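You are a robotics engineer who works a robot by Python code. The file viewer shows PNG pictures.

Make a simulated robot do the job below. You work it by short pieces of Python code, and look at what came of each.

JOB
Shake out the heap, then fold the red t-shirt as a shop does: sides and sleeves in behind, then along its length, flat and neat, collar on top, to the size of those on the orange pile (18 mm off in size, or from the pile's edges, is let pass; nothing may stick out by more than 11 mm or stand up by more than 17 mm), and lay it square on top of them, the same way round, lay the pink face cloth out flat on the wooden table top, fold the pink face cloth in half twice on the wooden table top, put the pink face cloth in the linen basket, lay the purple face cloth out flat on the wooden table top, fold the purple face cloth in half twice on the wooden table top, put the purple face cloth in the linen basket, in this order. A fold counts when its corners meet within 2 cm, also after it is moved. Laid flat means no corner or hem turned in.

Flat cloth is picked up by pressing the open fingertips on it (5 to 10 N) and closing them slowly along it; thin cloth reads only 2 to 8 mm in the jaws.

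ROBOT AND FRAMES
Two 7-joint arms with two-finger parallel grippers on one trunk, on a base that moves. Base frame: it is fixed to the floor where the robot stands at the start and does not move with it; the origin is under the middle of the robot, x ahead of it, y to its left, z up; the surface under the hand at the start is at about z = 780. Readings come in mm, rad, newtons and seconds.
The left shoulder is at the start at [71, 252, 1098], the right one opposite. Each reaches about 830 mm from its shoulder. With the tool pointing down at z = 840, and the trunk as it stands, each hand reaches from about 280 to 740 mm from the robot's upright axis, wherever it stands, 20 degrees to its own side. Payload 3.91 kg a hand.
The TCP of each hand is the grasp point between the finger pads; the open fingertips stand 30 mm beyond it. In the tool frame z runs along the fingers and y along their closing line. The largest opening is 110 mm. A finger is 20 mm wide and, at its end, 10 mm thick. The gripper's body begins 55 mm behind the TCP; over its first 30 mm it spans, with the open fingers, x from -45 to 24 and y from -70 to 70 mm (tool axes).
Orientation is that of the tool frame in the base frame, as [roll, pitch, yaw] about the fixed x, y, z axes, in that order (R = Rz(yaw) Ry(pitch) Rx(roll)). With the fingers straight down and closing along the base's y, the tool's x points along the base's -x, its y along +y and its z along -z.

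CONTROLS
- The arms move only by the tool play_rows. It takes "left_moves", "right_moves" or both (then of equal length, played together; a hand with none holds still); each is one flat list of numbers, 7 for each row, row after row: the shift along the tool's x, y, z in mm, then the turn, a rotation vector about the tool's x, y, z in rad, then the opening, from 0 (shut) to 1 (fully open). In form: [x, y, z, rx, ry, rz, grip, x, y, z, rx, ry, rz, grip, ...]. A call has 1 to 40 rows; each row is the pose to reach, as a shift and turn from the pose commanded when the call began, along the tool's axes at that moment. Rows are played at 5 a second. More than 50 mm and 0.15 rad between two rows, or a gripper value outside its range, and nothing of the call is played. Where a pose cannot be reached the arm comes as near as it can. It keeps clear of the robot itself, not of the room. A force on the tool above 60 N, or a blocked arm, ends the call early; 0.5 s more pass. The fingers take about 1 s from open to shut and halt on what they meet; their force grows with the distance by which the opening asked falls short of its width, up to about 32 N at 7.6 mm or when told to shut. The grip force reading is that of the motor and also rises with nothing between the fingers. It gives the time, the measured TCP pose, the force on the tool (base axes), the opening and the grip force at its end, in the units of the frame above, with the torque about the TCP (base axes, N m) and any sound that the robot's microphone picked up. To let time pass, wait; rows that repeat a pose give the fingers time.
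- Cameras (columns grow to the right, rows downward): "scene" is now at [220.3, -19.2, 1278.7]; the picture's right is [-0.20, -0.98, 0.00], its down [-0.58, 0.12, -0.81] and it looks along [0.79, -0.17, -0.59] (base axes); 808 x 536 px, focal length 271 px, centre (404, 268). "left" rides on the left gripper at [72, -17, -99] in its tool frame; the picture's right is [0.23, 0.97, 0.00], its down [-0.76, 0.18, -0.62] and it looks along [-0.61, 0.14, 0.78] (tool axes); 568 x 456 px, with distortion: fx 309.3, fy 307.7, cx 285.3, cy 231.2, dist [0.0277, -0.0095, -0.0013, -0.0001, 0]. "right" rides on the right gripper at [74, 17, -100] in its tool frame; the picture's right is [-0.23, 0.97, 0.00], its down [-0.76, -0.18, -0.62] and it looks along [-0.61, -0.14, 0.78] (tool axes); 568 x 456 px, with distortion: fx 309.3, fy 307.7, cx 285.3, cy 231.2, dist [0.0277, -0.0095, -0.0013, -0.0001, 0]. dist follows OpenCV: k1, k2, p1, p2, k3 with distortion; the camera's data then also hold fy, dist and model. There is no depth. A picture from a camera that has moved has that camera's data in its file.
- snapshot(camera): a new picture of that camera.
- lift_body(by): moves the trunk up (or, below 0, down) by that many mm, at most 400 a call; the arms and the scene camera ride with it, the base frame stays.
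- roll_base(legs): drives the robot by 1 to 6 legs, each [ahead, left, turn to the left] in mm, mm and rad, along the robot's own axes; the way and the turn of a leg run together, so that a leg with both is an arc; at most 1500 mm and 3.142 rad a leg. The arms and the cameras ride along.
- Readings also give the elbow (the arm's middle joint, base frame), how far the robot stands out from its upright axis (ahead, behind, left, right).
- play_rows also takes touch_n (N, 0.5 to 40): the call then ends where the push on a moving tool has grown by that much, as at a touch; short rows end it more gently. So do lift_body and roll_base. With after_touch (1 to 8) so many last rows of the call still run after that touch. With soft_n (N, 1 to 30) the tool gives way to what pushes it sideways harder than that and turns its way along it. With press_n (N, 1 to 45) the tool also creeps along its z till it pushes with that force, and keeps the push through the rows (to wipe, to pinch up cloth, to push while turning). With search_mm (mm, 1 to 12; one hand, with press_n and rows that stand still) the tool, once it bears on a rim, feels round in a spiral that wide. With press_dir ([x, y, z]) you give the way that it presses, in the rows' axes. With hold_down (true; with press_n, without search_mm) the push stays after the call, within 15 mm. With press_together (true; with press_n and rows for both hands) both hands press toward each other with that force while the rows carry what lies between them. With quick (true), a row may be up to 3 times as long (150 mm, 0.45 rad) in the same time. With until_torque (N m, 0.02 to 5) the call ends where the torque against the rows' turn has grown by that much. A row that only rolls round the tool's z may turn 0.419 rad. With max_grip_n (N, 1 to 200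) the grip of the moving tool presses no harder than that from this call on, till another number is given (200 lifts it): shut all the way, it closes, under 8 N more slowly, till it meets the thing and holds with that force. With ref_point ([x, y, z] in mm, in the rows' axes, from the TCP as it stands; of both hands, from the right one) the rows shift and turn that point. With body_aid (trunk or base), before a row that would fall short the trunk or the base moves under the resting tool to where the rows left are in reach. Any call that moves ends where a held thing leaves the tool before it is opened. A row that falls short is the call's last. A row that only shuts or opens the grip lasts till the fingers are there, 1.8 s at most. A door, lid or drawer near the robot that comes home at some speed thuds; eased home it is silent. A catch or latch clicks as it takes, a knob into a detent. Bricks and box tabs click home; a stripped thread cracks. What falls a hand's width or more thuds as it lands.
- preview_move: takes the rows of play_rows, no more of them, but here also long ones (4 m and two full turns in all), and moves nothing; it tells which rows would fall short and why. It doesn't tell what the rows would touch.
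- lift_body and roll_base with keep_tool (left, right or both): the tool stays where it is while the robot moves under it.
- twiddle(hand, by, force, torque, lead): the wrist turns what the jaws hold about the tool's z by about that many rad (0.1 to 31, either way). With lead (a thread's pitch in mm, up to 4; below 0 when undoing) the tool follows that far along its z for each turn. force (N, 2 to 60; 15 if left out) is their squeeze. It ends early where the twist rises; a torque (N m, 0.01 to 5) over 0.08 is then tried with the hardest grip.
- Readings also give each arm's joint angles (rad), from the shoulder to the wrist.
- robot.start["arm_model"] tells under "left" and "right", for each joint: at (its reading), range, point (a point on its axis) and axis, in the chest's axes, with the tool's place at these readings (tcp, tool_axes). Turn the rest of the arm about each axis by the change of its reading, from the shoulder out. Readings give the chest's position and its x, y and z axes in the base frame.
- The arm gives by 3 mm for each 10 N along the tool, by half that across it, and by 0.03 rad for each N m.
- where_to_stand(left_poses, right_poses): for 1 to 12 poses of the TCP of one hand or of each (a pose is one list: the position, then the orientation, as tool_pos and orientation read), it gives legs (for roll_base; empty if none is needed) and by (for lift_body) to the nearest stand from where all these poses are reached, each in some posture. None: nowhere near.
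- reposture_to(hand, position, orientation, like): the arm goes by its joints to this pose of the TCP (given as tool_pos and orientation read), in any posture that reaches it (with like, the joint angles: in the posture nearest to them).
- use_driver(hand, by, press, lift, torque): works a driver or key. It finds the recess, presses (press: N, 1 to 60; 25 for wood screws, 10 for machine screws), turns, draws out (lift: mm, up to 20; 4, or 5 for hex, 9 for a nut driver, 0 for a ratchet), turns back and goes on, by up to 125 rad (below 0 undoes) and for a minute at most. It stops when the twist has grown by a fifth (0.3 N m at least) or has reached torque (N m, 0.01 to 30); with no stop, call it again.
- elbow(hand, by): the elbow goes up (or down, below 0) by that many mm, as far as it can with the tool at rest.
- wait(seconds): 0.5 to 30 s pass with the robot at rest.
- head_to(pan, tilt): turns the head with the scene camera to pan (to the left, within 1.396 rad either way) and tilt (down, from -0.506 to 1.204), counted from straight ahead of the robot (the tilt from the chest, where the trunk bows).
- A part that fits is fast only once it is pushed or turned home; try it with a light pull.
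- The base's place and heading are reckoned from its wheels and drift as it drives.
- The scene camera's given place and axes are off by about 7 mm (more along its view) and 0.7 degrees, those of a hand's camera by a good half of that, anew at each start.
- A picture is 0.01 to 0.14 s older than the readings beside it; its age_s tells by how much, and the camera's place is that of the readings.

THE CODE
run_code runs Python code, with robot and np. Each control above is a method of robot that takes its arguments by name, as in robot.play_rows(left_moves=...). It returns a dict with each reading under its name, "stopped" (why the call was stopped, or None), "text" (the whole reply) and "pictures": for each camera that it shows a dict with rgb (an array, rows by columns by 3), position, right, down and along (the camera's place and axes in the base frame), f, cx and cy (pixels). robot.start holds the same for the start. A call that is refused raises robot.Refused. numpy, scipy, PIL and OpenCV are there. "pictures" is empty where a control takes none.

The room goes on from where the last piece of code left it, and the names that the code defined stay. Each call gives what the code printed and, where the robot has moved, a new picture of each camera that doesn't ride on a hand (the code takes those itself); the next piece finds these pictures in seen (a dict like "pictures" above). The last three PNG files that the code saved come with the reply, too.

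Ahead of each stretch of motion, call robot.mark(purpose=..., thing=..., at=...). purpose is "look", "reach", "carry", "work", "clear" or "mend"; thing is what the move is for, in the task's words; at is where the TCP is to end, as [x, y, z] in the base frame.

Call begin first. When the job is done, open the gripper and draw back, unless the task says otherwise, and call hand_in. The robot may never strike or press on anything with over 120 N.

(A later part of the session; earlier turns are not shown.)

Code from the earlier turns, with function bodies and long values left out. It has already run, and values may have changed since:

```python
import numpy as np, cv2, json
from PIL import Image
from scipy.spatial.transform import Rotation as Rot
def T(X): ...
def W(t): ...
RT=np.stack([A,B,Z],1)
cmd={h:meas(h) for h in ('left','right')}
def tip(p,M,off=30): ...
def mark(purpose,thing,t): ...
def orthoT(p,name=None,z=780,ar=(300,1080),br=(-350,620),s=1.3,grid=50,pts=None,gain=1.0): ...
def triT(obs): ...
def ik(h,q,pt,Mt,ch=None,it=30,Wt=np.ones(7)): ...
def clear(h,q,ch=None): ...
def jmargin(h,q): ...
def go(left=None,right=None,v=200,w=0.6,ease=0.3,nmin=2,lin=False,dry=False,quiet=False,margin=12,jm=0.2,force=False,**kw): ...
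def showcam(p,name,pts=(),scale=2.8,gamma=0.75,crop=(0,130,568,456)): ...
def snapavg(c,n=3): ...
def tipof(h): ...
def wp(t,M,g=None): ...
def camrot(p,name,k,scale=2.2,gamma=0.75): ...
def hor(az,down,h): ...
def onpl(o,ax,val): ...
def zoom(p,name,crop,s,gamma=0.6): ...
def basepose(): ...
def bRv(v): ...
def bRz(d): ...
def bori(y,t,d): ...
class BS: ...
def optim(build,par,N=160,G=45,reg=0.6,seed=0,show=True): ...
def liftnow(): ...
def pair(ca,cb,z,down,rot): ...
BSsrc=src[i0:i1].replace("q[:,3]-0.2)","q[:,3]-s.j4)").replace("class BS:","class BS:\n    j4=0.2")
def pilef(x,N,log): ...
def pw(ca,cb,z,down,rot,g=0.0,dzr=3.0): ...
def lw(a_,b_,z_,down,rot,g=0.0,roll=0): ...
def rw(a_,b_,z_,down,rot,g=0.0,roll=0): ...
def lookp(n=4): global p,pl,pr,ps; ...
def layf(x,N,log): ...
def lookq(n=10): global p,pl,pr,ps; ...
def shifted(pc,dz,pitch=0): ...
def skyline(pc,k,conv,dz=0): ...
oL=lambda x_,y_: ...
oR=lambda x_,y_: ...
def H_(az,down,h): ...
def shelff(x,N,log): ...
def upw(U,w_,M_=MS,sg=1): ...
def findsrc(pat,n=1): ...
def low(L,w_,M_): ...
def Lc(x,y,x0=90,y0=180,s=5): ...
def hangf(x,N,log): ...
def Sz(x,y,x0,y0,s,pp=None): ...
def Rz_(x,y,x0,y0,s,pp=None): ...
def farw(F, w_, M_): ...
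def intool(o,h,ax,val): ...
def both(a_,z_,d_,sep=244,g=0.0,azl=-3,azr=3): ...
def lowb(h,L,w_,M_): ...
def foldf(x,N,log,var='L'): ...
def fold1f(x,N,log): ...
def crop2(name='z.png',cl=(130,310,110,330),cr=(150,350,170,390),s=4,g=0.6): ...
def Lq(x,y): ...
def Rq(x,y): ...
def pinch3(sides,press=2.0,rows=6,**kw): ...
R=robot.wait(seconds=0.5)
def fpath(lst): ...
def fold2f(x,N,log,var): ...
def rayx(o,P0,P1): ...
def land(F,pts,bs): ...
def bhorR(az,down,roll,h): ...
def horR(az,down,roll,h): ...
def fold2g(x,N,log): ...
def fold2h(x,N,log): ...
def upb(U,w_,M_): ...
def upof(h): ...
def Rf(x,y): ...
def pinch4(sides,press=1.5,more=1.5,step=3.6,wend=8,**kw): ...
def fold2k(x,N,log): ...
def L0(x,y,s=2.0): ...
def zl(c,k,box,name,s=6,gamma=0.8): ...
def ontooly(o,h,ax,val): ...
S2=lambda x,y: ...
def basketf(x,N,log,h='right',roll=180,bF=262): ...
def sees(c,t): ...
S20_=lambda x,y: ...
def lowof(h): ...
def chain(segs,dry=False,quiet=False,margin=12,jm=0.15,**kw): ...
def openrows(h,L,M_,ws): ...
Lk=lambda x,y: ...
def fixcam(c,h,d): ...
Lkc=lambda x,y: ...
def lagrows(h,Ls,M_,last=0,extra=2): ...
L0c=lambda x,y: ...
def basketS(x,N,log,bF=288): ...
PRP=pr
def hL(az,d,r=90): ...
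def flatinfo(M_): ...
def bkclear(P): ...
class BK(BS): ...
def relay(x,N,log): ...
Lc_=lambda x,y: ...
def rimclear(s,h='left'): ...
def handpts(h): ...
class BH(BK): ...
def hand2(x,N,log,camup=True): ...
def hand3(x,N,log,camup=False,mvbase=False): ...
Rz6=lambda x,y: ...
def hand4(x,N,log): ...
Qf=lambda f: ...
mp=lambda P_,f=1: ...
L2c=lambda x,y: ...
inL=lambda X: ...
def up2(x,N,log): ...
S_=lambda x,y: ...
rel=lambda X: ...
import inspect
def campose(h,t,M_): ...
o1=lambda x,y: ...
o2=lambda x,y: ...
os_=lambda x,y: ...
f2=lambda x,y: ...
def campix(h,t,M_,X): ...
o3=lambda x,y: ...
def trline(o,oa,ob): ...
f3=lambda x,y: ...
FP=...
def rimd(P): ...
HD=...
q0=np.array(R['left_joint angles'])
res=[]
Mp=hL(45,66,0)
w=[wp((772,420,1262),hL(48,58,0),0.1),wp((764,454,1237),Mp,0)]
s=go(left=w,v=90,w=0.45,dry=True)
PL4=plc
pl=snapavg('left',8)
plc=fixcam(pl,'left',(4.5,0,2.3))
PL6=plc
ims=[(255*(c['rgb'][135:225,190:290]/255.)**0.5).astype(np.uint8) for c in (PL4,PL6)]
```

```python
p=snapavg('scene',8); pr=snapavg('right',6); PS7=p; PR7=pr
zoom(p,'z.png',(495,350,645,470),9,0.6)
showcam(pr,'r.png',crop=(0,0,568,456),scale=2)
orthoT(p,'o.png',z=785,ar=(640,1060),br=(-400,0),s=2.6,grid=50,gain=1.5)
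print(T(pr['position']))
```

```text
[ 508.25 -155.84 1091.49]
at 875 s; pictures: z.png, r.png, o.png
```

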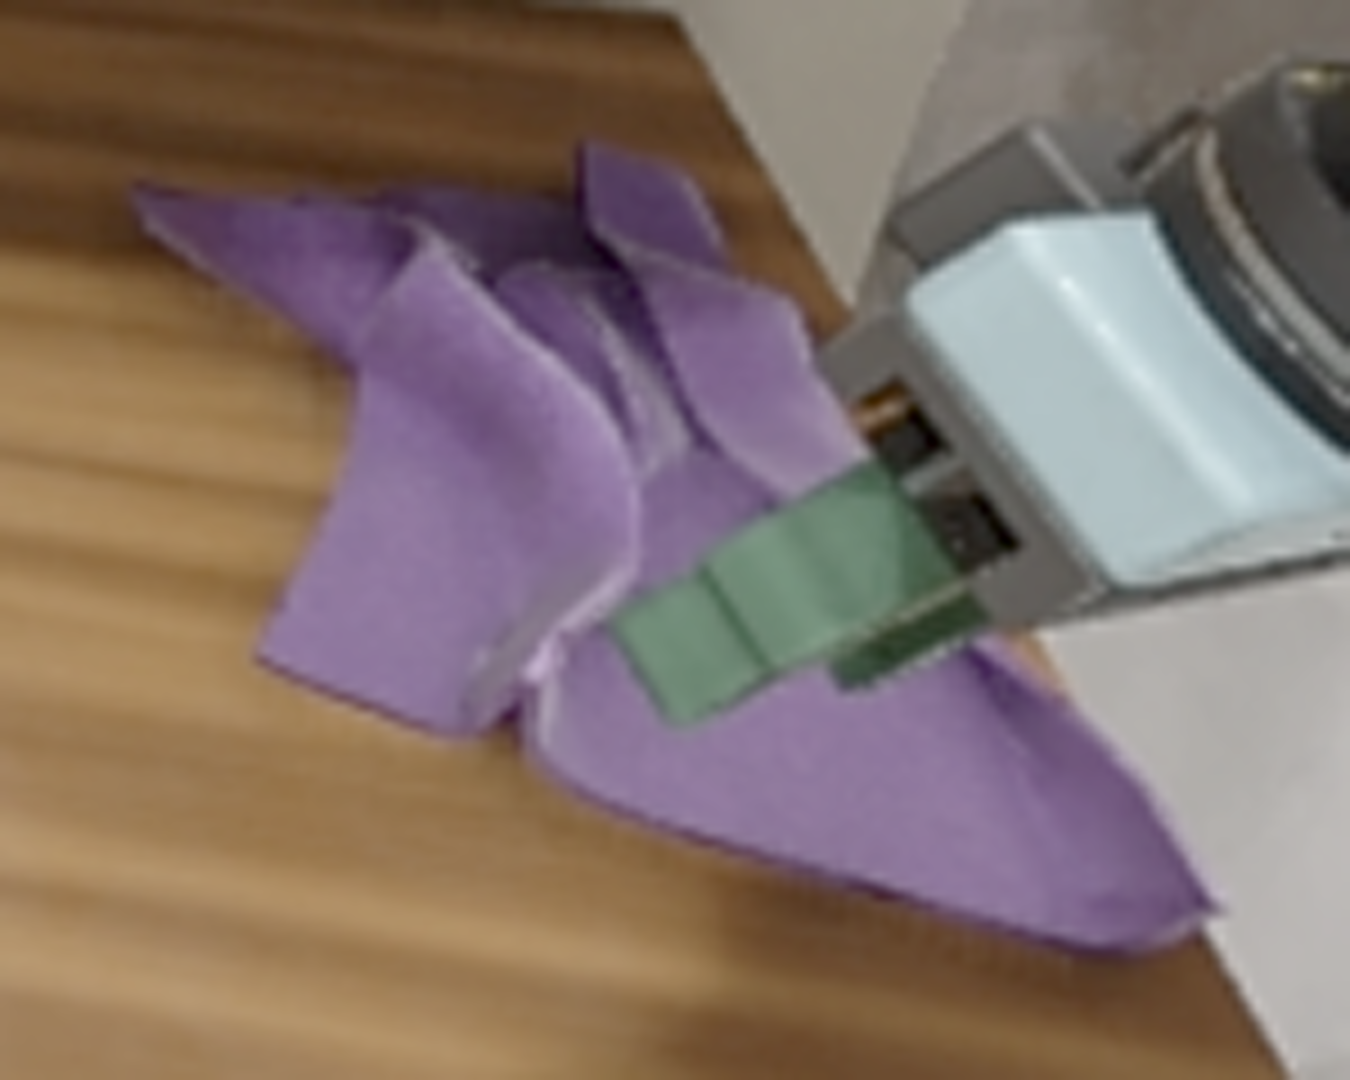

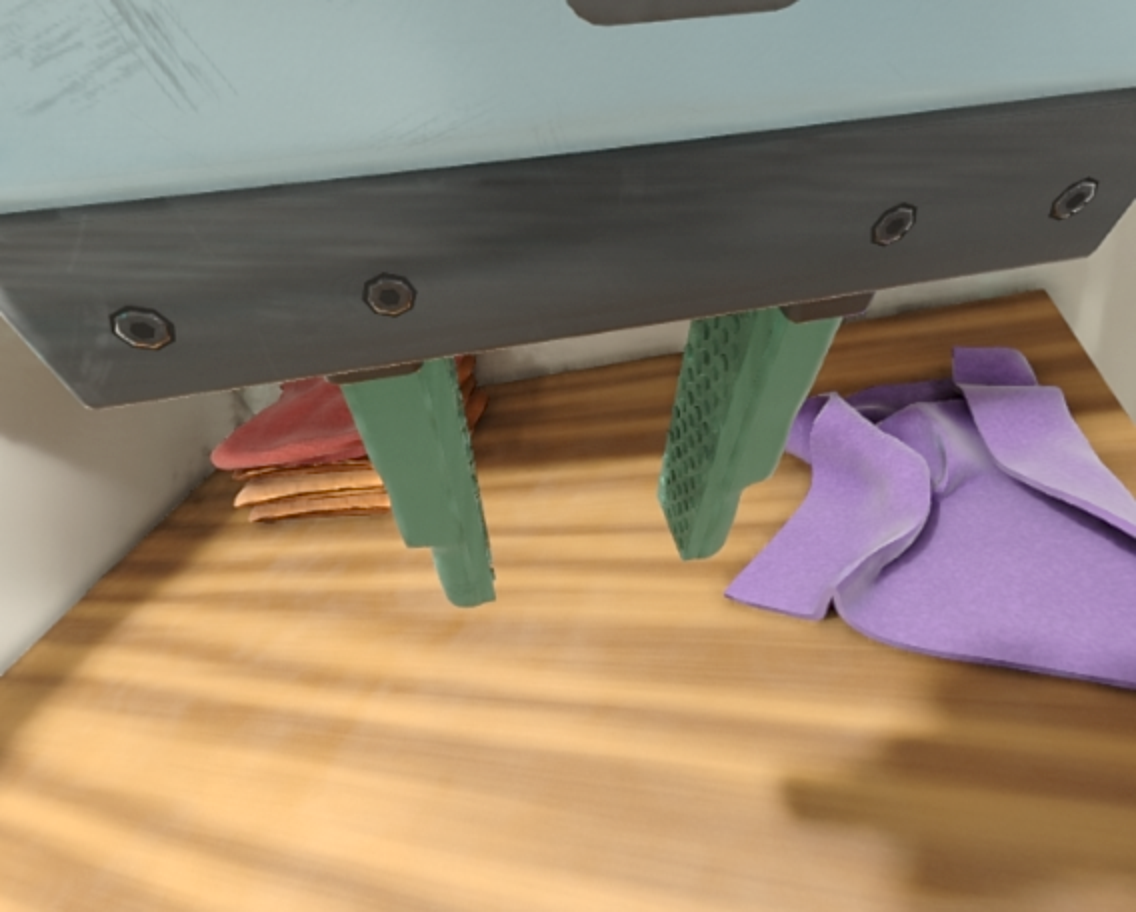

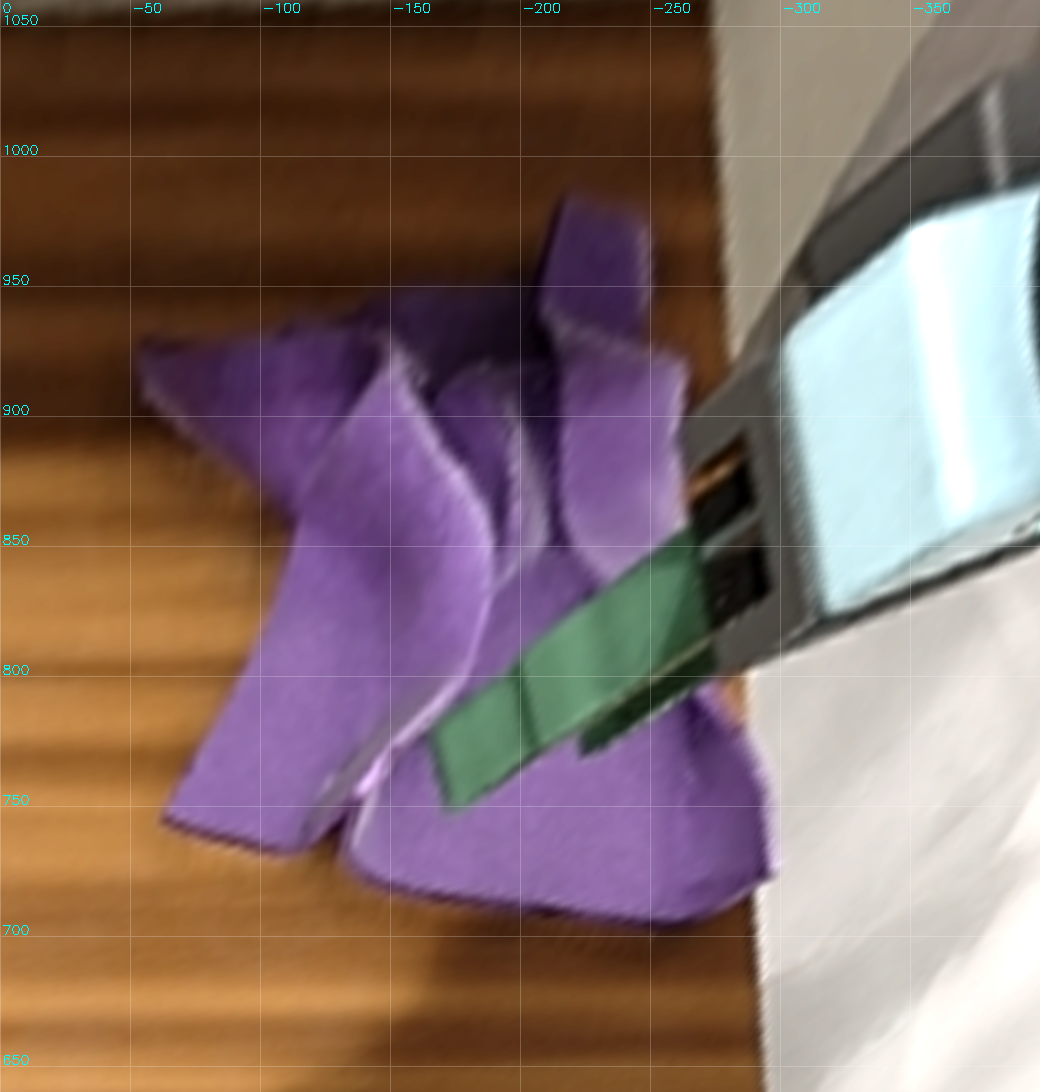

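```python
orthoT(p,'o.png',z=780,ar=(300,1100),br=(-400,680),s=1.2,grid=50,gain=1.4)
orthoT(pr,'o2.png',z=783,ar=(640,1080),br=(-400,0),s=2.6,grid=50)
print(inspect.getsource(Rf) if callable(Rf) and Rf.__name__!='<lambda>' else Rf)
print(triT([Sz(258,657,495,350,9),Rf(726,596)]),onpl(Rf(726,596),2,783))
for c in ('PRP','PSP'):
    print(c,T(globals()[c]['position']))
orthoT(PRP,'o3.png',z=783,ar=(640,1080),br=(-400,0),s=2.6,grid=50)
```

```text
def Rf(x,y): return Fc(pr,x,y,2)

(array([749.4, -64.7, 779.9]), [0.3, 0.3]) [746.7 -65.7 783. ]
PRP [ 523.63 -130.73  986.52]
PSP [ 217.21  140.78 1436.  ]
at 875 s; pictures: o.png, o2.png, o3.png
```

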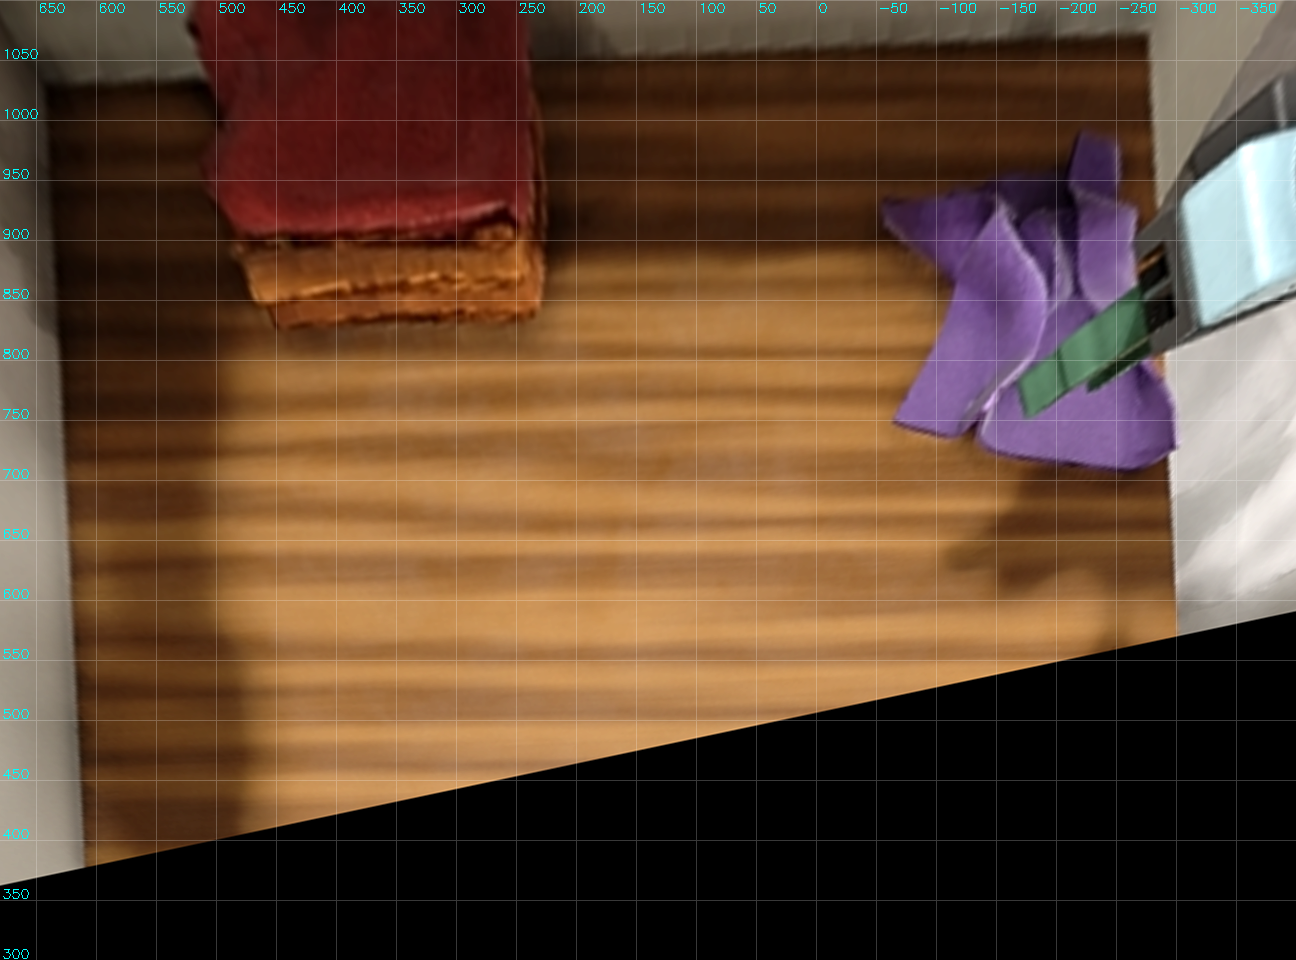

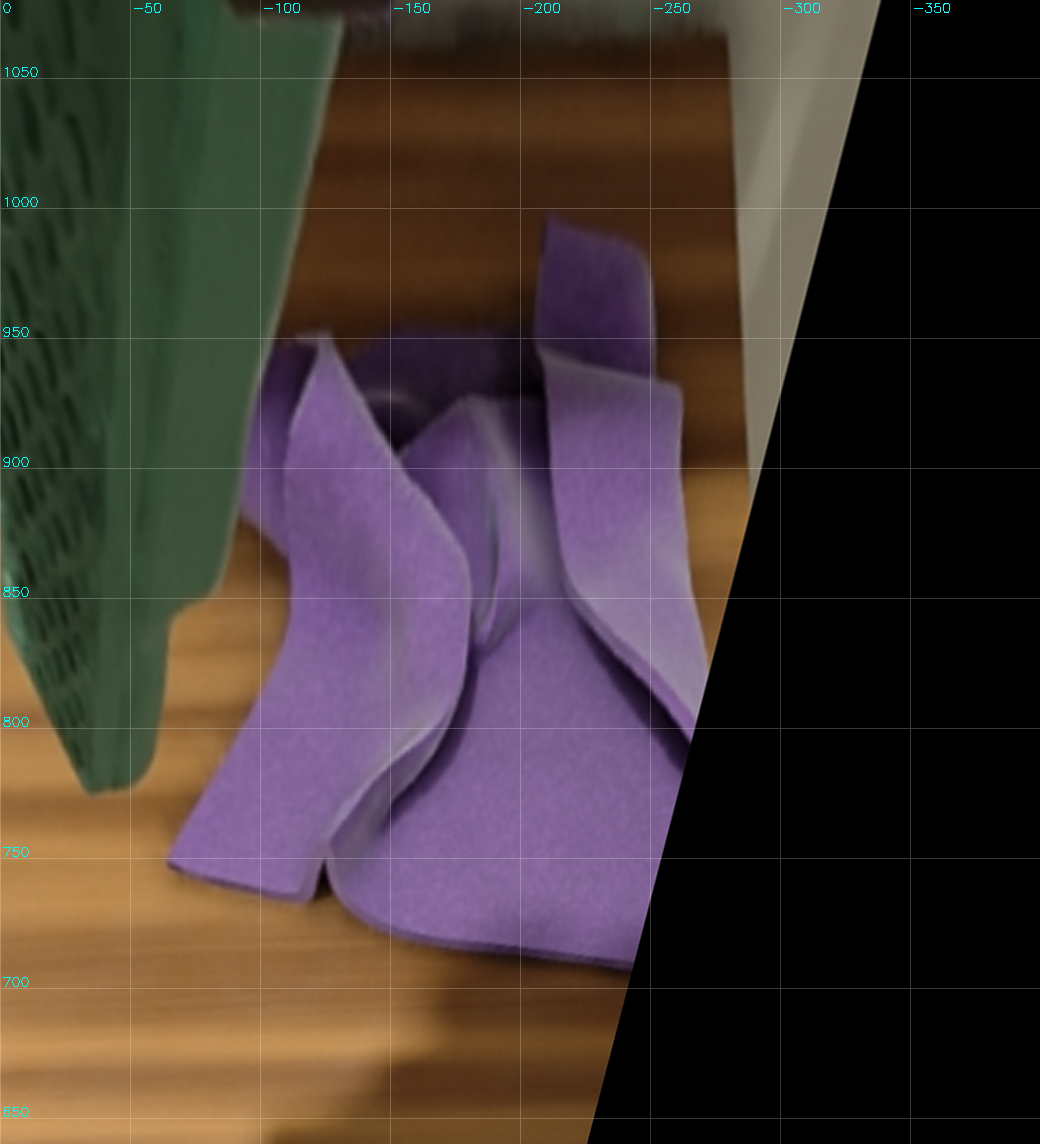

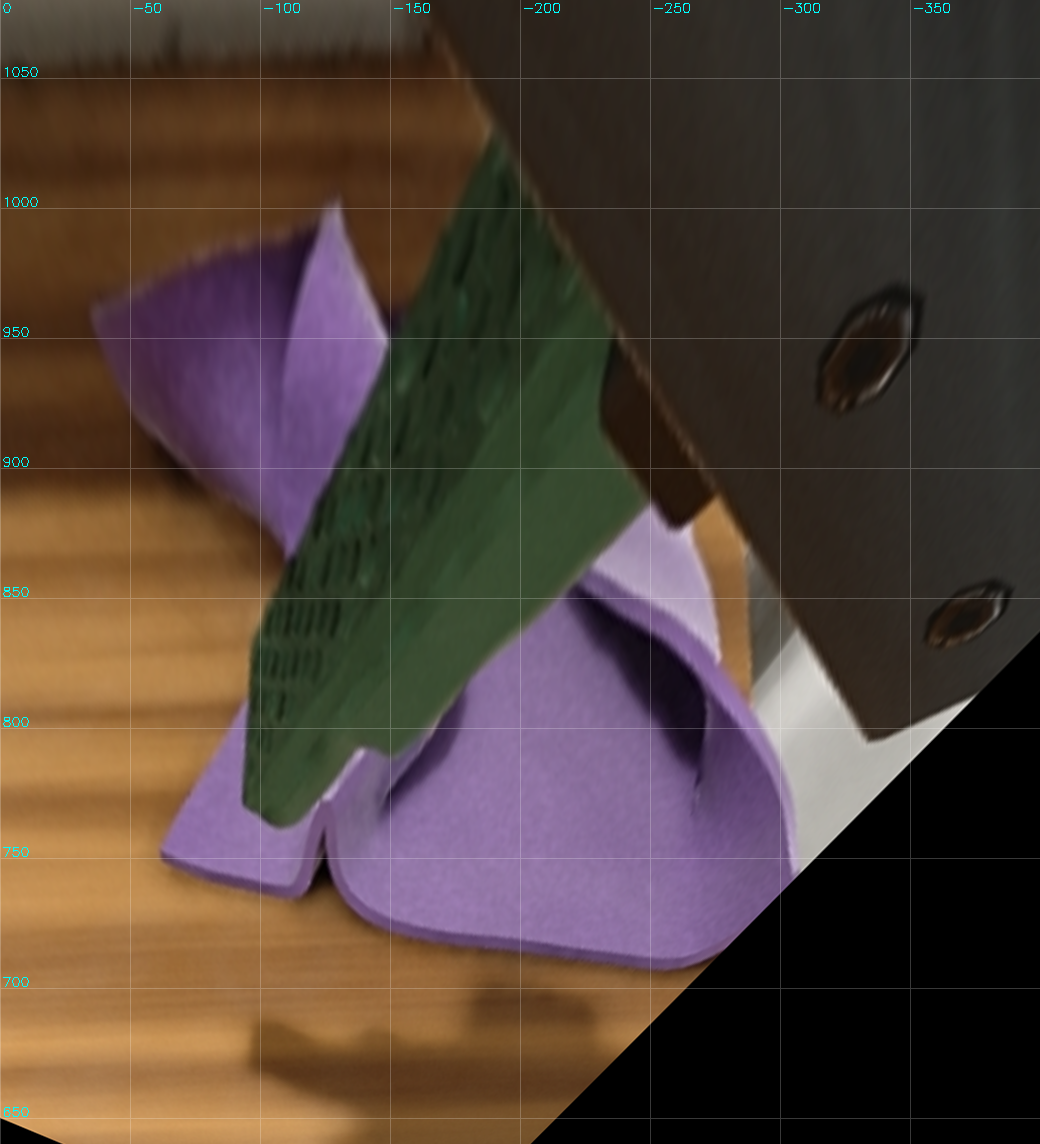

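```python
print(BSsrc[:2600])
print(basepose(),liftnow(),R['stands out'],R['trunk travel left (down, up)'])
oNR=Sz(1218,910,495,350,9)
for z in (800,810,820,830): print(z,onpl(oNR,2,z))
showcam(PRP,'r.png',crop=(0,0,568,456),scale=2)
```

```text
    j4=0.2
            m=np.minimum(q-k['lo'],k['hi']-q); m[:,3]=np.minimum(k['hi'][3]-q[:,3]+0.1,q[:,3]-s.j4)
            tm[h[0]+'jm']=(m.min(1)-0.15)*200; tm[h[0]+'ik']=90-15*(np.linalg.norm(e[:,:3],axis=1)*1000+np.linalg.norm(e[:,3:],axis=1)*100)
            tm[h[0]+'wall']=((WALL-c[...,1] if h=='left' else c[...,1]-curtain(c[...,0]))-SR).min(1)
            tm[h[0]+'furn']=(np.minimum.reduce([bbox(c,[705,-330,1165],[1062,600,1200]),bbox(c,[725,180,1197],[1062,600,1285]),bbox(c,[330,-331,750],[1062,600,780])+np.array([0]*8+[12,12,12]),1050-c[...,0]])-SR).min(1)
            if s.log: s.last=getattr(s,'last',{}); s.last[h]=(q[0].round(2),pts[0,3].round())
        if score:
            tm['arm']=(np.linalg.norm(S['left'][:,:,None]-S['right'][:,None],axis=-1)-SR[:,None]-SR[None]).min((1,2)); s.terms.append(tm)
                M1=np.broadcast_to(bori(*w_[1]) if isinstance(w_[1],tuple) else w_[1],(s.N,3,3)); tg[h]=(s.p[h],s.M[h],s.v3(w_[0])-30*M1[:,
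[ 68.59 129.47   0.44] 118.12290502793313 [730.0, 280.0, 350.0, 560.0] [-484.0, 30.0]
800 [ 711.1 -285.8  800. ]
810 [ 703.4 -279.   810. ]
820 [ 695.6 -272.2  820. ]
830 [ 687.8 -265.4  830. ]
at 875 s; pictures: r.png
```

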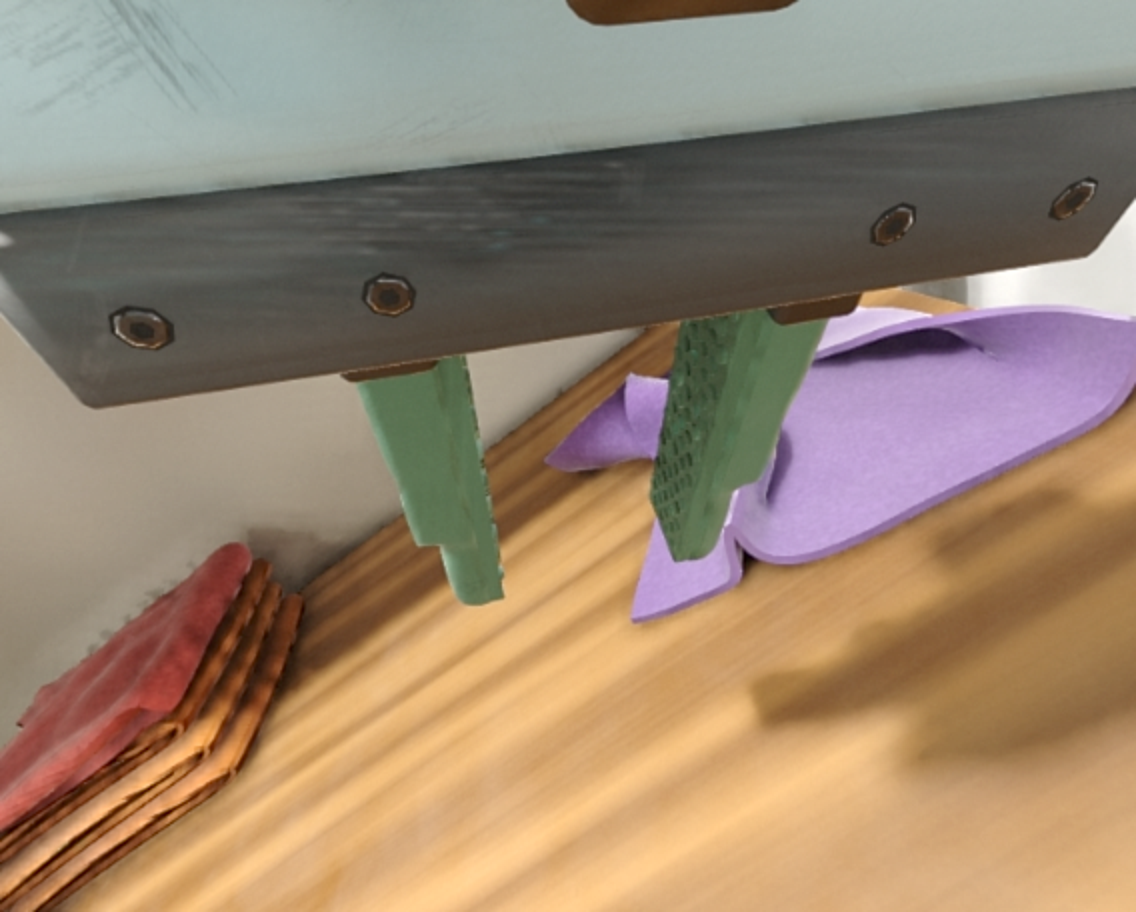

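```python
print(robot.start['text'][:1500]); print([k for k in robot.start.keys()])
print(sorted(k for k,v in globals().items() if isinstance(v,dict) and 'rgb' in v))
NL=np.array([748,-65,782.])
def leanM(az,dip,lam,h): return hor(az,dip,h)@Rot.from_euler('y',lam,degrees=True).as_matrix()
for lam in (-20,20): print(lam,leanM(-18,85,lam,'left')[:,2].round(2))
Ml=leanM(-18,85,-20,'left')
def eul(M_): return Rot.from_matrix(RT@M_).as_euler('xyz').tolist()
print(robot.where_to_stand(left_poses=[W(tip((760,-85,784),Ml)).tolist()+eul(Ml)],right_poses=[W(tip((725,-270,800),hor(10,35,'right'))).tolist()+eul(hor(10,35,'right'))])['text'])
```

```text
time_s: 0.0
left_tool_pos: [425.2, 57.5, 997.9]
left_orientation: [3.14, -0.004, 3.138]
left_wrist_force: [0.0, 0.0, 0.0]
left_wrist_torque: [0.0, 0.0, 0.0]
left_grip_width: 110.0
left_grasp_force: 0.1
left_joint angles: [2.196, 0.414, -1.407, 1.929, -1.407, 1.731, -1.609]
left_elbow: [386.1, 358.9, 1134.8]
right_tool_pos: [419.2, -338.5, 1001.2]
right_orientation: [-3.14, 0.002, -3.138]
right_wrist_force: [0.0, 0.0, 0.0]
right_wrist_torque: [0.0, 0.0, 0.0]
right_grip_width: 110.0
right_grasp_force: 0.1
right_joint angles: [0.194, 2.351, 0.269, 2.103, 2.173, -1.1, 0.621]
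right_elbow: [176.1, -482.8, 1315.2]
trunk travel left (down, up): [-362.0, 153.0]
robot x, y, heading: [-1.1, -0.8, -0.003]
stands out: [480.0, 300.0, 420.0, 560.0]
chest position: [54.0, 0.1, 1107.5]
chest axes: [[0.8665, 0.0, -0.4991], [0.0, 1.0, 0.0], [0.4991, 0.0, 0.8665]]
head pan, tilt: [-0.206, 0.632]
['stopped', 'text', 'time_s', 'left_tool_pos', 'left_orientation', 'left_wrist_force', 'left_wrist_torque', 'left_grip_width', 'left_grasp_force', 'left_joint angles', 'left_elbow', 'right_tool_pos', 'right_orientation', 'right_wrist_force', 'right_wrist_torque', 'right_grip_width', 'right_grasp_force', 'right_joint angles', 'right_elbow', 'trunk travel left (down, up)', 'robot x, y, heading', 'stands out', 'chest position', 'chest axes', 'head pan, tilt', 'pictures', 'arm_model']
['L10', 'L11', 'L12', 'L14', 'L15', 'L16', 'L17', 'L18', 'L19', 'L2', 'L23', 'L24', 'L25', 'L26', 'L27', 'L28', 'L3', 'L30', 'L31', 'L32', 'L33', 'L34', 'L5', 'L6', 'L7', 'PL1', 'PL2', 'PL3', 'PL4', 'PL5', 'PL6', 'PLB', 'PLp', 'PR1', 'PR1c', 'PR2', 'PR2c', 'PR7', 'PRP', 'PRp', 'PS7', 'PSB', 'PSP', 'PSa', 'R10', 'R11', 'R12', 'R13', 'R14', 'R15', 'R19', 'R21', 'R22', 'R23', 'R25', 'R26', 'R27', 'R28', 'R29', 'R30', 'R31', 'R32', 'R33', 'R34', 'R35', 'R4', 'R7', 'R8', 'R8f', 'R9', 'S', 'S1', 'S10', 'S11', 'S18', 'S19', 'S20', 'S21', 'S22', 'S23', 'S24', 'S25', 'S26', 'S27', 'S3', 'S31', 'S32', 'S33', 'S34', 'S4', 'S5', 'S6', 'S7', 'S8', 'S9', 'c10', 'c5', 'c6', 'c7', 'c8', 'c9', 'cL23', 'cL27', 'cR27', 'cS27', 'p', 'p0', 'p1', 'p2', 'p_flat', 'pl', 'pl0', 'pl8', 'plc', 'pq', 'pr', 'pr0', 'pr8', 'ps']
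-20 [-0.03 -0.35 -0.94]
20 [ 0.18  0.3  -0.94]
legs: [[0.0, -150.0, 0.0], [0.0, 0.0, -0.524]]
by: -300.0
at 875 s; pictures: scene
```

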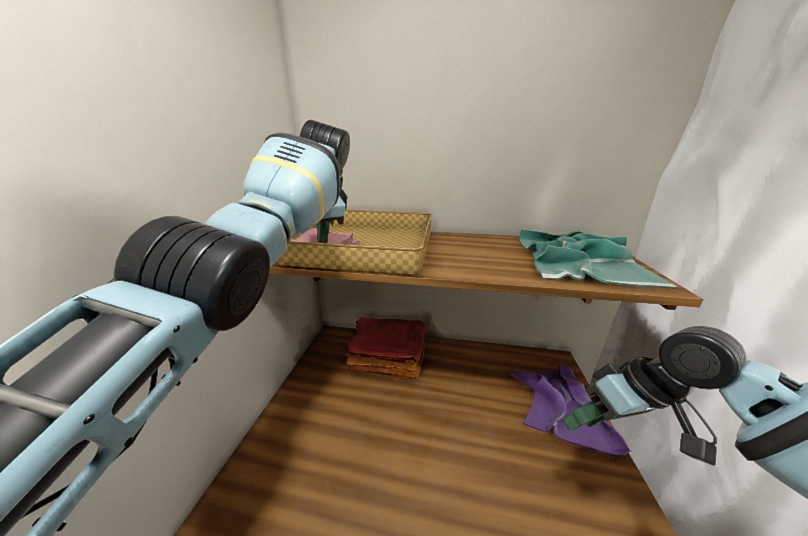

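```python
def bH(az,dip,h): 
    az=np.asarray(az,float); return bori(*H_(az,dip+0*az,h))
def bLean(az,dip,lam,h):
    M=bH(az,dip,h); N=len(M); return M@bRv(np.radians(lam+np.zeros(N))[:,None]*np.array([0,1.,0]))
def bRoll(az,dip,r,h):
    M=bH(az,dip,h); return M@bRz(r+np.zeros(len(M)))
for r in (-40,40): print(r,horR(10,35,r,'right')[:,1].round(2),horR(10,35,r,'right')[:,0].round(2))
print(np.abs(bRoll(np.array([10.]),35,40,'right')[0]-horR(10,35,40,'right')).max(),np.abs(bLean(np.array([-18.]),85,-20,'left')[0]-Ml).max())
print(hor(0,85,'left').round(2),hor(0,35,'right').round(2))
```

```text
-40 [-0.32 -0.71 -0.63] [ 0.5  -0.69  0.53]
40 [-0.54  0.56 -0.63] [-0.23 -0.82 -0.53]
2.220446049250313e-16 1.1102230246251565e-16
[[-0.    1.    0.09]
 [ 1.    0.    0.  ]
 [-0.    0.09 -1.  ]] [[-0.   -0.57  0.82]
 [-1.    0.    0.  ]
 [-0.   -0.82 -0.57]]
at 875 s; pictures: none, as the robot has not moved
```

```python
def purp(x,N,log):
    s=BS(N,log=log); o=np.zeros(N); s.j4=0.1
    def q(): 
        if log: print('    q',s.q['left'][0].round(2),s.q['right'][0].round(2))
    s.move(((o+740,o+425,o+1290),H_(o+35,o+52,'left')),None,n=2,score=False)
    s.move(((o+620,o+330,o+1260),H_(o+10,o+50,'left')),None,n=4,score=False)
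    Ml_=bLean(x['laz'],o+85,x['lam'],'left'); Mr_=bRoll(x['raz'],x['rd'],o-38,'right')
    Q=bRz(-x['hd'])
    s.move(((x['pa'],x['pb'],o+1060),Q@Ml_),((x['qa'],x['qb'],o+1060),Q@Mr_),n=6); q()
    s.base((x['ba'],x['bb'],x['hd']),n=3)
    s.base(None,lift=x['lf'],n=3); q()
    s.move(((o+755,o-83,o+810),Ml_),((o+690,o-275,o+822),Mr_),n=3)
    s.move(((o+755,o-83,o+783),Ml_),((o+728,o-270,o+800),Mr_),n=2); q()
    s.move(((o+640,o-40,x['hz']),H_(x['la2'],x['d2'],'left')),((o+575,o-270,x['hz']),H_(x['ra2'],x['d2'],'right')),n=6); q()
    s.base(None,lift=x['lf2'],n=3)
    s.base((o-160,o+106,o),n=3); q()
    bc_=110
    s.move(((o+688,bc_+122+o,o+1066),H_(x['la3'],o+27,'left')),((o+688,bc_-122+o,o+1066),H_(x['ra3'],o+27,'right')),n=4)
    s.move(((o+520,bc_+122+o,o+912),H_(x['la3'],o+30,'left')),((o+520,bc_-122+o,o+912),H_(x['ra3'],o+30,'right')),n=4)
    s.move(((o+395,bc_+122+o,o+794),H_(x['la3'],o+40,'left')),((o+395,bc_-122+o,o+794),H_(x['ra3'],o+40,'right')),n=4)
    s.move(((o+345,bc_+122+o,o+805),H_(x['la3'],o+40,'left')),((o+345,bc_-122+o,o+805),H_(x['ra3'],o+40,'right')),n=1); q()
    s.pen=np.maximum(0,x['ba']+230*np.sin(np.radians(np.abs(x['hd'])))-90)*1.0
    return s
par=dict(ba=(20,-40,70),bb=(60,-10,130),hd=(-15,-32,0),lf=(-40,-95,60),laz=(-18,-40,0),lam=(-15,-30,0),raz=(8,-10,30),rd=(35,25,48),pa=(650,560,700),pb=(100,0,200),qa=(640,540,700),qb=(-120,-220,-60),hz=(960,900,1060),la2=(-20,-45,0),ra2=(0,-20,25),d2=(45,25,70),lf2=(80,20,118),la3=(-12,-25,0),ra3=(8,-5,25))
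xp=optim(purp,par,N=200,G=50)
```

```text
score -100.8 min -82.6 {'ba': 0.0, 'bb': 97.0, 'hd': -23.0, 'lf': -38.0, 'laz': -5.0, 'lam': -29.0, 'raz': 6.0, 'rd': 37.0, 'pa': 700.0, 'pb': 93.0, 'qa': 658.0, 'qb': -110.0, 'hz': 953.0, 'la2': -22.0, 'ra2': -7.0, 'd2': 45.0, 'lf2': 85.0, 'la3': -12.0, 'ra3': 9.0}
  move {'ljm': -82, 'lfurn': -29, 'rwall': 3} Lelb [ 389.  276. 1114.] Relb [ 274. -398. 1162.] tips [ 700.   93. 1060.] [ 658. -110. 1060.]
    q [ 1.35 -0.32 -0.13  1.01  0.33 -1.74 -0.83] [ 1.37  1.06 -1.13  1.93  1.04 -0.82 -1.8 ]
  base {'ljm': -13, 'lfurn': -13, 'rwall': -60} Lelb [ 352.  104. 1114.] Relb [ -22. -468. 1162.] tips [ 565. -188. 1060.] [ 446. -357. 1060.]
  base {'ljm': -18, 'rwall': -82} Lelb [374.  85. 911.] Relb [ -11. -490.  990.] tips [ 565. -188.  904.] [ 446. -357.  904.]
    q [ 1.53 -0.34 -0.16  1.31  0.3  -1.91 -0.77] [ 1.56  1.15 -0.98  2.12  1.01 -0.89 -1.73]
  move {'ljm': 3, 'lik': 31, 'rwall': -58} Lelb [ 465.  158. 1005.] Relb [ 214. -359.  941.] tips [755. -83. 810.] [ 690. -275.  822.]
  move {'ljm': 21, 'lik': -85, 'rfurn': 38} Lelb [458. 160. 973.] Relb [ 246. -316.  948.] tips [755. -83. 783.] [ 728. -270.  800.]
    q [ 1.77 -0.04 -0.    0.47  0.43 -1.43 -1.25] [ 1.74  0.18 -1.13  0.84  0.95 -0.65 -2.12]
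  move {'ljm': -10, 'lfurn': 7, 'rwall': 6} Lelb [414. 189. 865.] Relb [ 190. -397.  965.] tips [640. -40. 953.] [ 575. -270.  953.]
    q [ 1.41  0.02 -0.42  1.85  0.04 -1.91 -1.13] [ 1.75  0.47 -0.9   1.74  0.74 -1.49 -0.9 ]
  base {'ljm': -8, 'rwall': 8} Lelb [ 393.  202. 1006.] Relb [ 170. -382. 1108.] tips [ 640.  -40. 1076.] [ 575. -270. 1076.]
  base {'ljm': 9} Lelb [ 161.  356. 1006.] Relb [ 184. -268. 1108.] tips [ 483.  230. 1076.] [ 513.   -7. 1076.]
    q [ 1.25  0.03 -0.43  1.72  0.06 -1.81 -1.12] [ 1.59  0.45 -0.96  1.6   0.77 -1.39 -0.93]
  move {} Lelb [ 204.  345. 1096.] Relb [ 212. -163. 1129.] tips [ 688.  232. 1066.] [ 688.  -12. 1066.]
  move {} Lelb [ 71. 397. 919.] Relb [ 125. -270.  997.] tips [520. 232. 912.] [520. -12. 912.]
  move {} Lelb [-34. 414. 874.] Relb [  58. -295.  950.] tips [395. 232. 794.] [395. -12. 794.]
  move {} Lelb [-74. 423. 869.] Relb [  35. -312.  945.] tips [345. 232. 805.] [345. -12. 805.]
    q [ 0.4   0.24 -0.49  2.   -0.06 -1.1  -1.18] [ 0.85  0.6  -1.12  1.99 -0.06 -1.19 -0.46]
at 875 s; pictures: none, as the robot has not moved
```

```python
def purp2(x,N,log):
    s=BS(N,log=log); o=np.zeros(N); s.j4=0.1
    def q(): 
        if log: print('    q',s.q['left'][0].round(2),s.q['right'][0].round(2))
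    s.move(((o+740,o+425,o+1290),H_(o+35,o+52,'left')),None,n=2,score=False)
    s.move(((o+620,o+350,o+1260),bRoll(o+10,x['d0'],x['r0'],'left')),None,n=4,score=False)
    Ml_=bRoll(x['laz'],x['ld'],o+90,'left'); Mr_=bRoll(x['raz'],x['rd'],o-38,'right')
    s.move(((x['pa'],x['pb'],x['pz']),bRoll(x['laz']*0.6,x['pd'],o+80,'left')),((x['qa'],x['qb'],x['qz']),Mr_),n=6); q()
    s.base((x['ba'],x['bb'],x['hd']),n=2)
    s.base(None,lift=x['lf'],n=3); q()
    s.move(((o+765,o-85,o+810),Ml_),((o+690,o-275,o+822),Mr_),n=3)
    s.move(((o+770,o-88,o+789),Ml_),((o+728,o-270,o+800),Mr_),n=2); q()
    s.move(((x['ha'],x['hb'],x['hz']),H_(x['la2'],x['d2'],'left')),((x['ha']-20,x['hb']-235,x['hz']),H_(x['ra2'],x['d2'],'right')),n=8); q()
    s.base(None,lift=x['lf2'],n=3)
    s.base((o-160,o+106,o),n=3); q()
    bc_=110
    s.move(((o+688,bc_+122+o,o+1066),H_(x['la3'],o+27,'left')),((o+688,bc_-122+o,o+1066),H_(x['ra3'],o+27,'right')),n=4)
    s.move(((o+520,bc_+122+o,o+912),H_(x['la3'],o+30,'left')),((o+520,bc_-122+o,o+912),H_(x['ra3'],o+30,'right')),n=4)
    s.move(((o+395,bc_+122+o,o+794),H_(x['la3'],o+40,'left')),((o+395,bc_-122+o,o+794),H_(x['ra3'],o+40,'right')),n=4)
    s.move(((o+345,bc_+122+o,o+805),H_(x['la3'],o+40,'left')),((o+345,bc_-122+o,o+805),H_(x['ra3'],o+40,'right')),n=1); q()
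    s.pen=np.maximum(0,x['ba']+230*np.sin(np.radians(np.abs(x['hd'])))-80)*1.0
    return s
par=dict(d0=(42,30,55),r0=(30,0,60),pd=(35,20,50),pz=(1030,960,1100),qz=(1000,960,1060),ba=(68.6,68.5,68.7),bb=(129.5,129.4,129.6),hd=(0.4,0.39,0.41),lf=(0,-95,60),laz=(-27,-36,-18),ld=(40,32,48),raz=(8,-10,30),rd=(34,30,45),pa=(650,560,700),pb=(30,-20,200),qa=(650,540,700),qb=(-220,-280,-100),ha=(690,620,720),hb=(150,0,240),hz=(960,900,1060),la2=(-20,-45,0),ra2=(5,-20,25),d2=(32,20,60),lf2=(80,20,118),la3=(-20,-30,0),ra3=(12,-5,25))
xp=optim(purp2,par,N=200,G=50)
par.update(ba=(50,0,70),bb=(110,50,135),hd=(0,-15,1))
xp2=optim(purp2,par,N=200,G=50)
```

```text
score -32.3 min -18.8 {'d0': 32.0, 'r0': 27.0, 'pd': 30.0, 'pz': 1019.0, 'qz': 999.0, 'ba': 68.6, 'bb': 129.5, 'hd': 0.4, 'lf': -11.0, 'laz': -35.0, 'ld': 33.0, 'raz': -10.0, 'rd': 37.0, 'pa': 661.0, 'pb': 30.0, 'qa': 665.0, 'qb': -221.0, 'ha': 697.0, 'hb': 175.0, 'hz': 965.0, 'la2': -22.0, 'ra2': 2.0, 'd2': 35.0, 'lf2': 79.0, 'la3': -20.0, 'ra3': 12.0}
  move {'ljm': -19, 'rwall': 1} Lelb [ 386.  385. 1068.] Relb [ 268. -401. 1158.] tips [ 661.   30. 1019.] [ 665. -221.  999.]
    q [ 1.28  0.09 -1.24  1.59  0.16 -1.21 -1.95] [ 1.37  1.08 -1.32  1.94  0.45 -1.1  -0.96]
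  base {'rwall': 1} Lelb [ 386.  384. 1068.] Relb [ 267. -401. 1158.] tips [ 661.   30. 1019.] [ 665. -221.  999.]
  base {'lfurn': 43, 'rwall': -14} Lelb [416. 382. 900.] Relb [ 282. -417. 1013.] tips [661.  30. 890.] [ 665. -221.  870.]
    q [ 1.48  0.08 -1.17  1.76  0.09 -1.36 -2.  ] [ 1.54  1.17 -1.19  2.12  0.44 -1.19 -0.96]
  move {'ljm': -5, 'rwall': -18} Lelb [425. 264. 961.] Relb [ 270. -421. 1008.] tips [765. -85. 810.] [ 690. -275.  822.]
  move {'ljm': -17, 'lfurn': 42, 'rwall': -9, 'rfurn': 38} Lelb [417. 245. 962.] Relb [ 298. -401.  990.] tips [770. -88. 789.] [ 728. -270.  800.]
    q [ 1.65 -0.34 -1.31  0.62  0.46 -0.54 -2.5 ] [ 1.48  1.08 -1.23  1.75  0.4  -0.89 -1.03]
  move {'ljm': 15, 'lfurn': 12, 'rwall': 1} Lelb [392. 407. 870.] Relb [ 382. -334.  990.] tips [697. 175. 965.] [677. -60. 965.]
    q [ 1.32  0.12 -0.56  1.93  0.29 -1.57 -1.21] [ 1.65  0.77 -1.02  2.15  0.53 -1.51 -0.48]
  base {} Lelb [372. 412. 977.] Relb [ 362. -331. 1097.] tips [ 697.  175. 1055.] [ 677.  -60. 1055.]
  base {} Lelb [146. 386. 977.] Relb [ 130. -356. 1097.] tips [ 469.  147. 1055.] [ 447.  -88. 1055.]
    q [ 1.18  0.13 -0.57  1.83  0.32 -1.49 -1.21] [ 1.53  0.76 -1.09  2.05  0.53 -1.43 -0.48]
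  move {} Lelb [ 209.  364. 1099.] Relb [ 216. -180. 1137.] tips [ 688.  232. 1066.] [ 688.  -12. 1066.]
  move {} Lelb [ 81. 433. 926.] Relb [ 139. -291. 1023.] tips [520. 232. 912.] [520. -12. 912.]
  move {} Lelb [-19. 453. 881.] Relb [  82. -315.  975.] tips [395. 232. 794.] [395. -12. 794.]
  move {} Lelb [-57. 465. 875.] Relb [  62. -331.  971.] tips [345. 232. 805.] [345. -12. 805.]
    q [ 0.46  0.37 -0.53  2.03  0.12 -1.06 -1.23] [ 1.02  0.67 -1.3   2.02  0.   -1.16 -0.35]
score -21.1 min -2.4 {'d0': 30.0, 'r0': 46.0, 'pd': 20.0, 'pz': 986.0, 'qz': 994.0, 'ba': 52.0, 'bb': 133.0, 'hd': -6.0, 'lf': 7.0, 'laz': -33.0, 'ld': 38.0, 'raz': -9.0, 'rd': 35.0, 'pa': 700.0, 'pb': 90.0, 'qa': 695.0, 'qb': -162.0, 'ha': 693.0, 'hb': 163.0, 'hz': 964.0, 'la2': -22.0, 'ra2': 3.0, 'd2': 35.0, 'lf2': 80.0, 'la3': -19.0, 'ra3': 12.0}
  move {'ljm': -2, 'lwall': 27, 'rwall': 36} Lelb [ 360.  431. 1034.] Relb [ 314. -364. 1150.] tips [700.  90. 986.] [ 695. -162.  994.]
    q [ 1.15  0.22 -1.2   1.56 -0.09 -0.94 -1.88] [ 1.44  0.91 -1.41  1.85  0.38 -1.15 -0.89]
  base {'rwall': 17} Lelb [ 375.  400. 1034.] Relb [ 240. -385. 1150.] tips [675.  23. 986.] [ 642. -227.  994.]
  base {'lfurn': 30, 'rwall': -1} Lelb [399. 402. 887.] Relb [ 257. -404. 1017.] tips [675.  23. 875.] [ 642. -227.  883.]
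    q [ 1.32  0.24 -1.14  1.74 -0.13 -1.07 -1.95] [ 1.61  0.98 -1.3   2.03  0.36 -1.25 -0.9 ]
  move {'ljm': 11, 'rwall': -2} Lelb [432. 253. 981.] Relb [ 252. -403. 1006.] tips [765. -85. 810.] [ 690. -275.  822.]
  move {'ljm': -2, 'rwall': 11, 'rfurn': 34} Lelb [422. 232. 982.] Relb [ 281. -378.  992.] tips [770. -88. 789.] [ 728. -270.  800.]
    q [ 1.65 -0.26 -1.27  0.58  0.52 -0.62 -2.52] [ 1.57  0.86 -1.35  1.53  0.37 -0.78 -1.06]
  move {'ljm': 33, 'lfurn': 29, 'rwall': 22} Lelb [396. 423. 887.] Relb [ 336. -334. 1007.] tips [693. 163. 964.] [673. -72. 964.]
    q [ 1.27  0.27 -0.57  1.96  0.31 -1.53 -1.1 ] [ 1.68  0.66 -1.12  1.98  0.52 -1.35 -0.55]
  base {} Lelb [379. 427. 976.] Relb [ 319. -328. 1097.] tips [ 693.  163. 1037.] [ 673.  -72. 1037.]
  base {} Lelb [134. 433. 976.] Relb [ 154. -324. 1097.] tips [ 474.  203. 1037.] [ 479.  -33. 1037.]
    q [ 1.15  0.28 -0.6   1.87  0.32 -1.45 -1.1 ] [ 1.57  0.65 -1.18  1.89  0.53 -1.27 -0.54]
  move {} Lelb [ 209.  370. 1102.] Relb [ 216. -181. 1142.] tips [ 688.  232. 1066.] [ 688.  -12. 1066.]
  move {} Lelb [ 87. 449. 937.] Relb [ 142. -293. 1031.] tips [520. 232. 912.] [520. -12. 912.]
  move {} Lelb [ -8. 471. 892.] Relb [  87. -317.  982.] tips [395. 232. 794.] [395. -12. 794.]
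  move {'lwall': 40} Lelb [-44. 485. 887.] Relb [  68. -333.  978.] tips [345. 232. 805.] [345. -12. 805.]
    q [ 0.51  0.44 -0.62  2.02  0.09 -1.06 -1.1 ] [ 1.05  0.68 -1.34  2.02  0.   -1.16 -0.32]
at 875 s; pictures: none, as the robot has not moved
```

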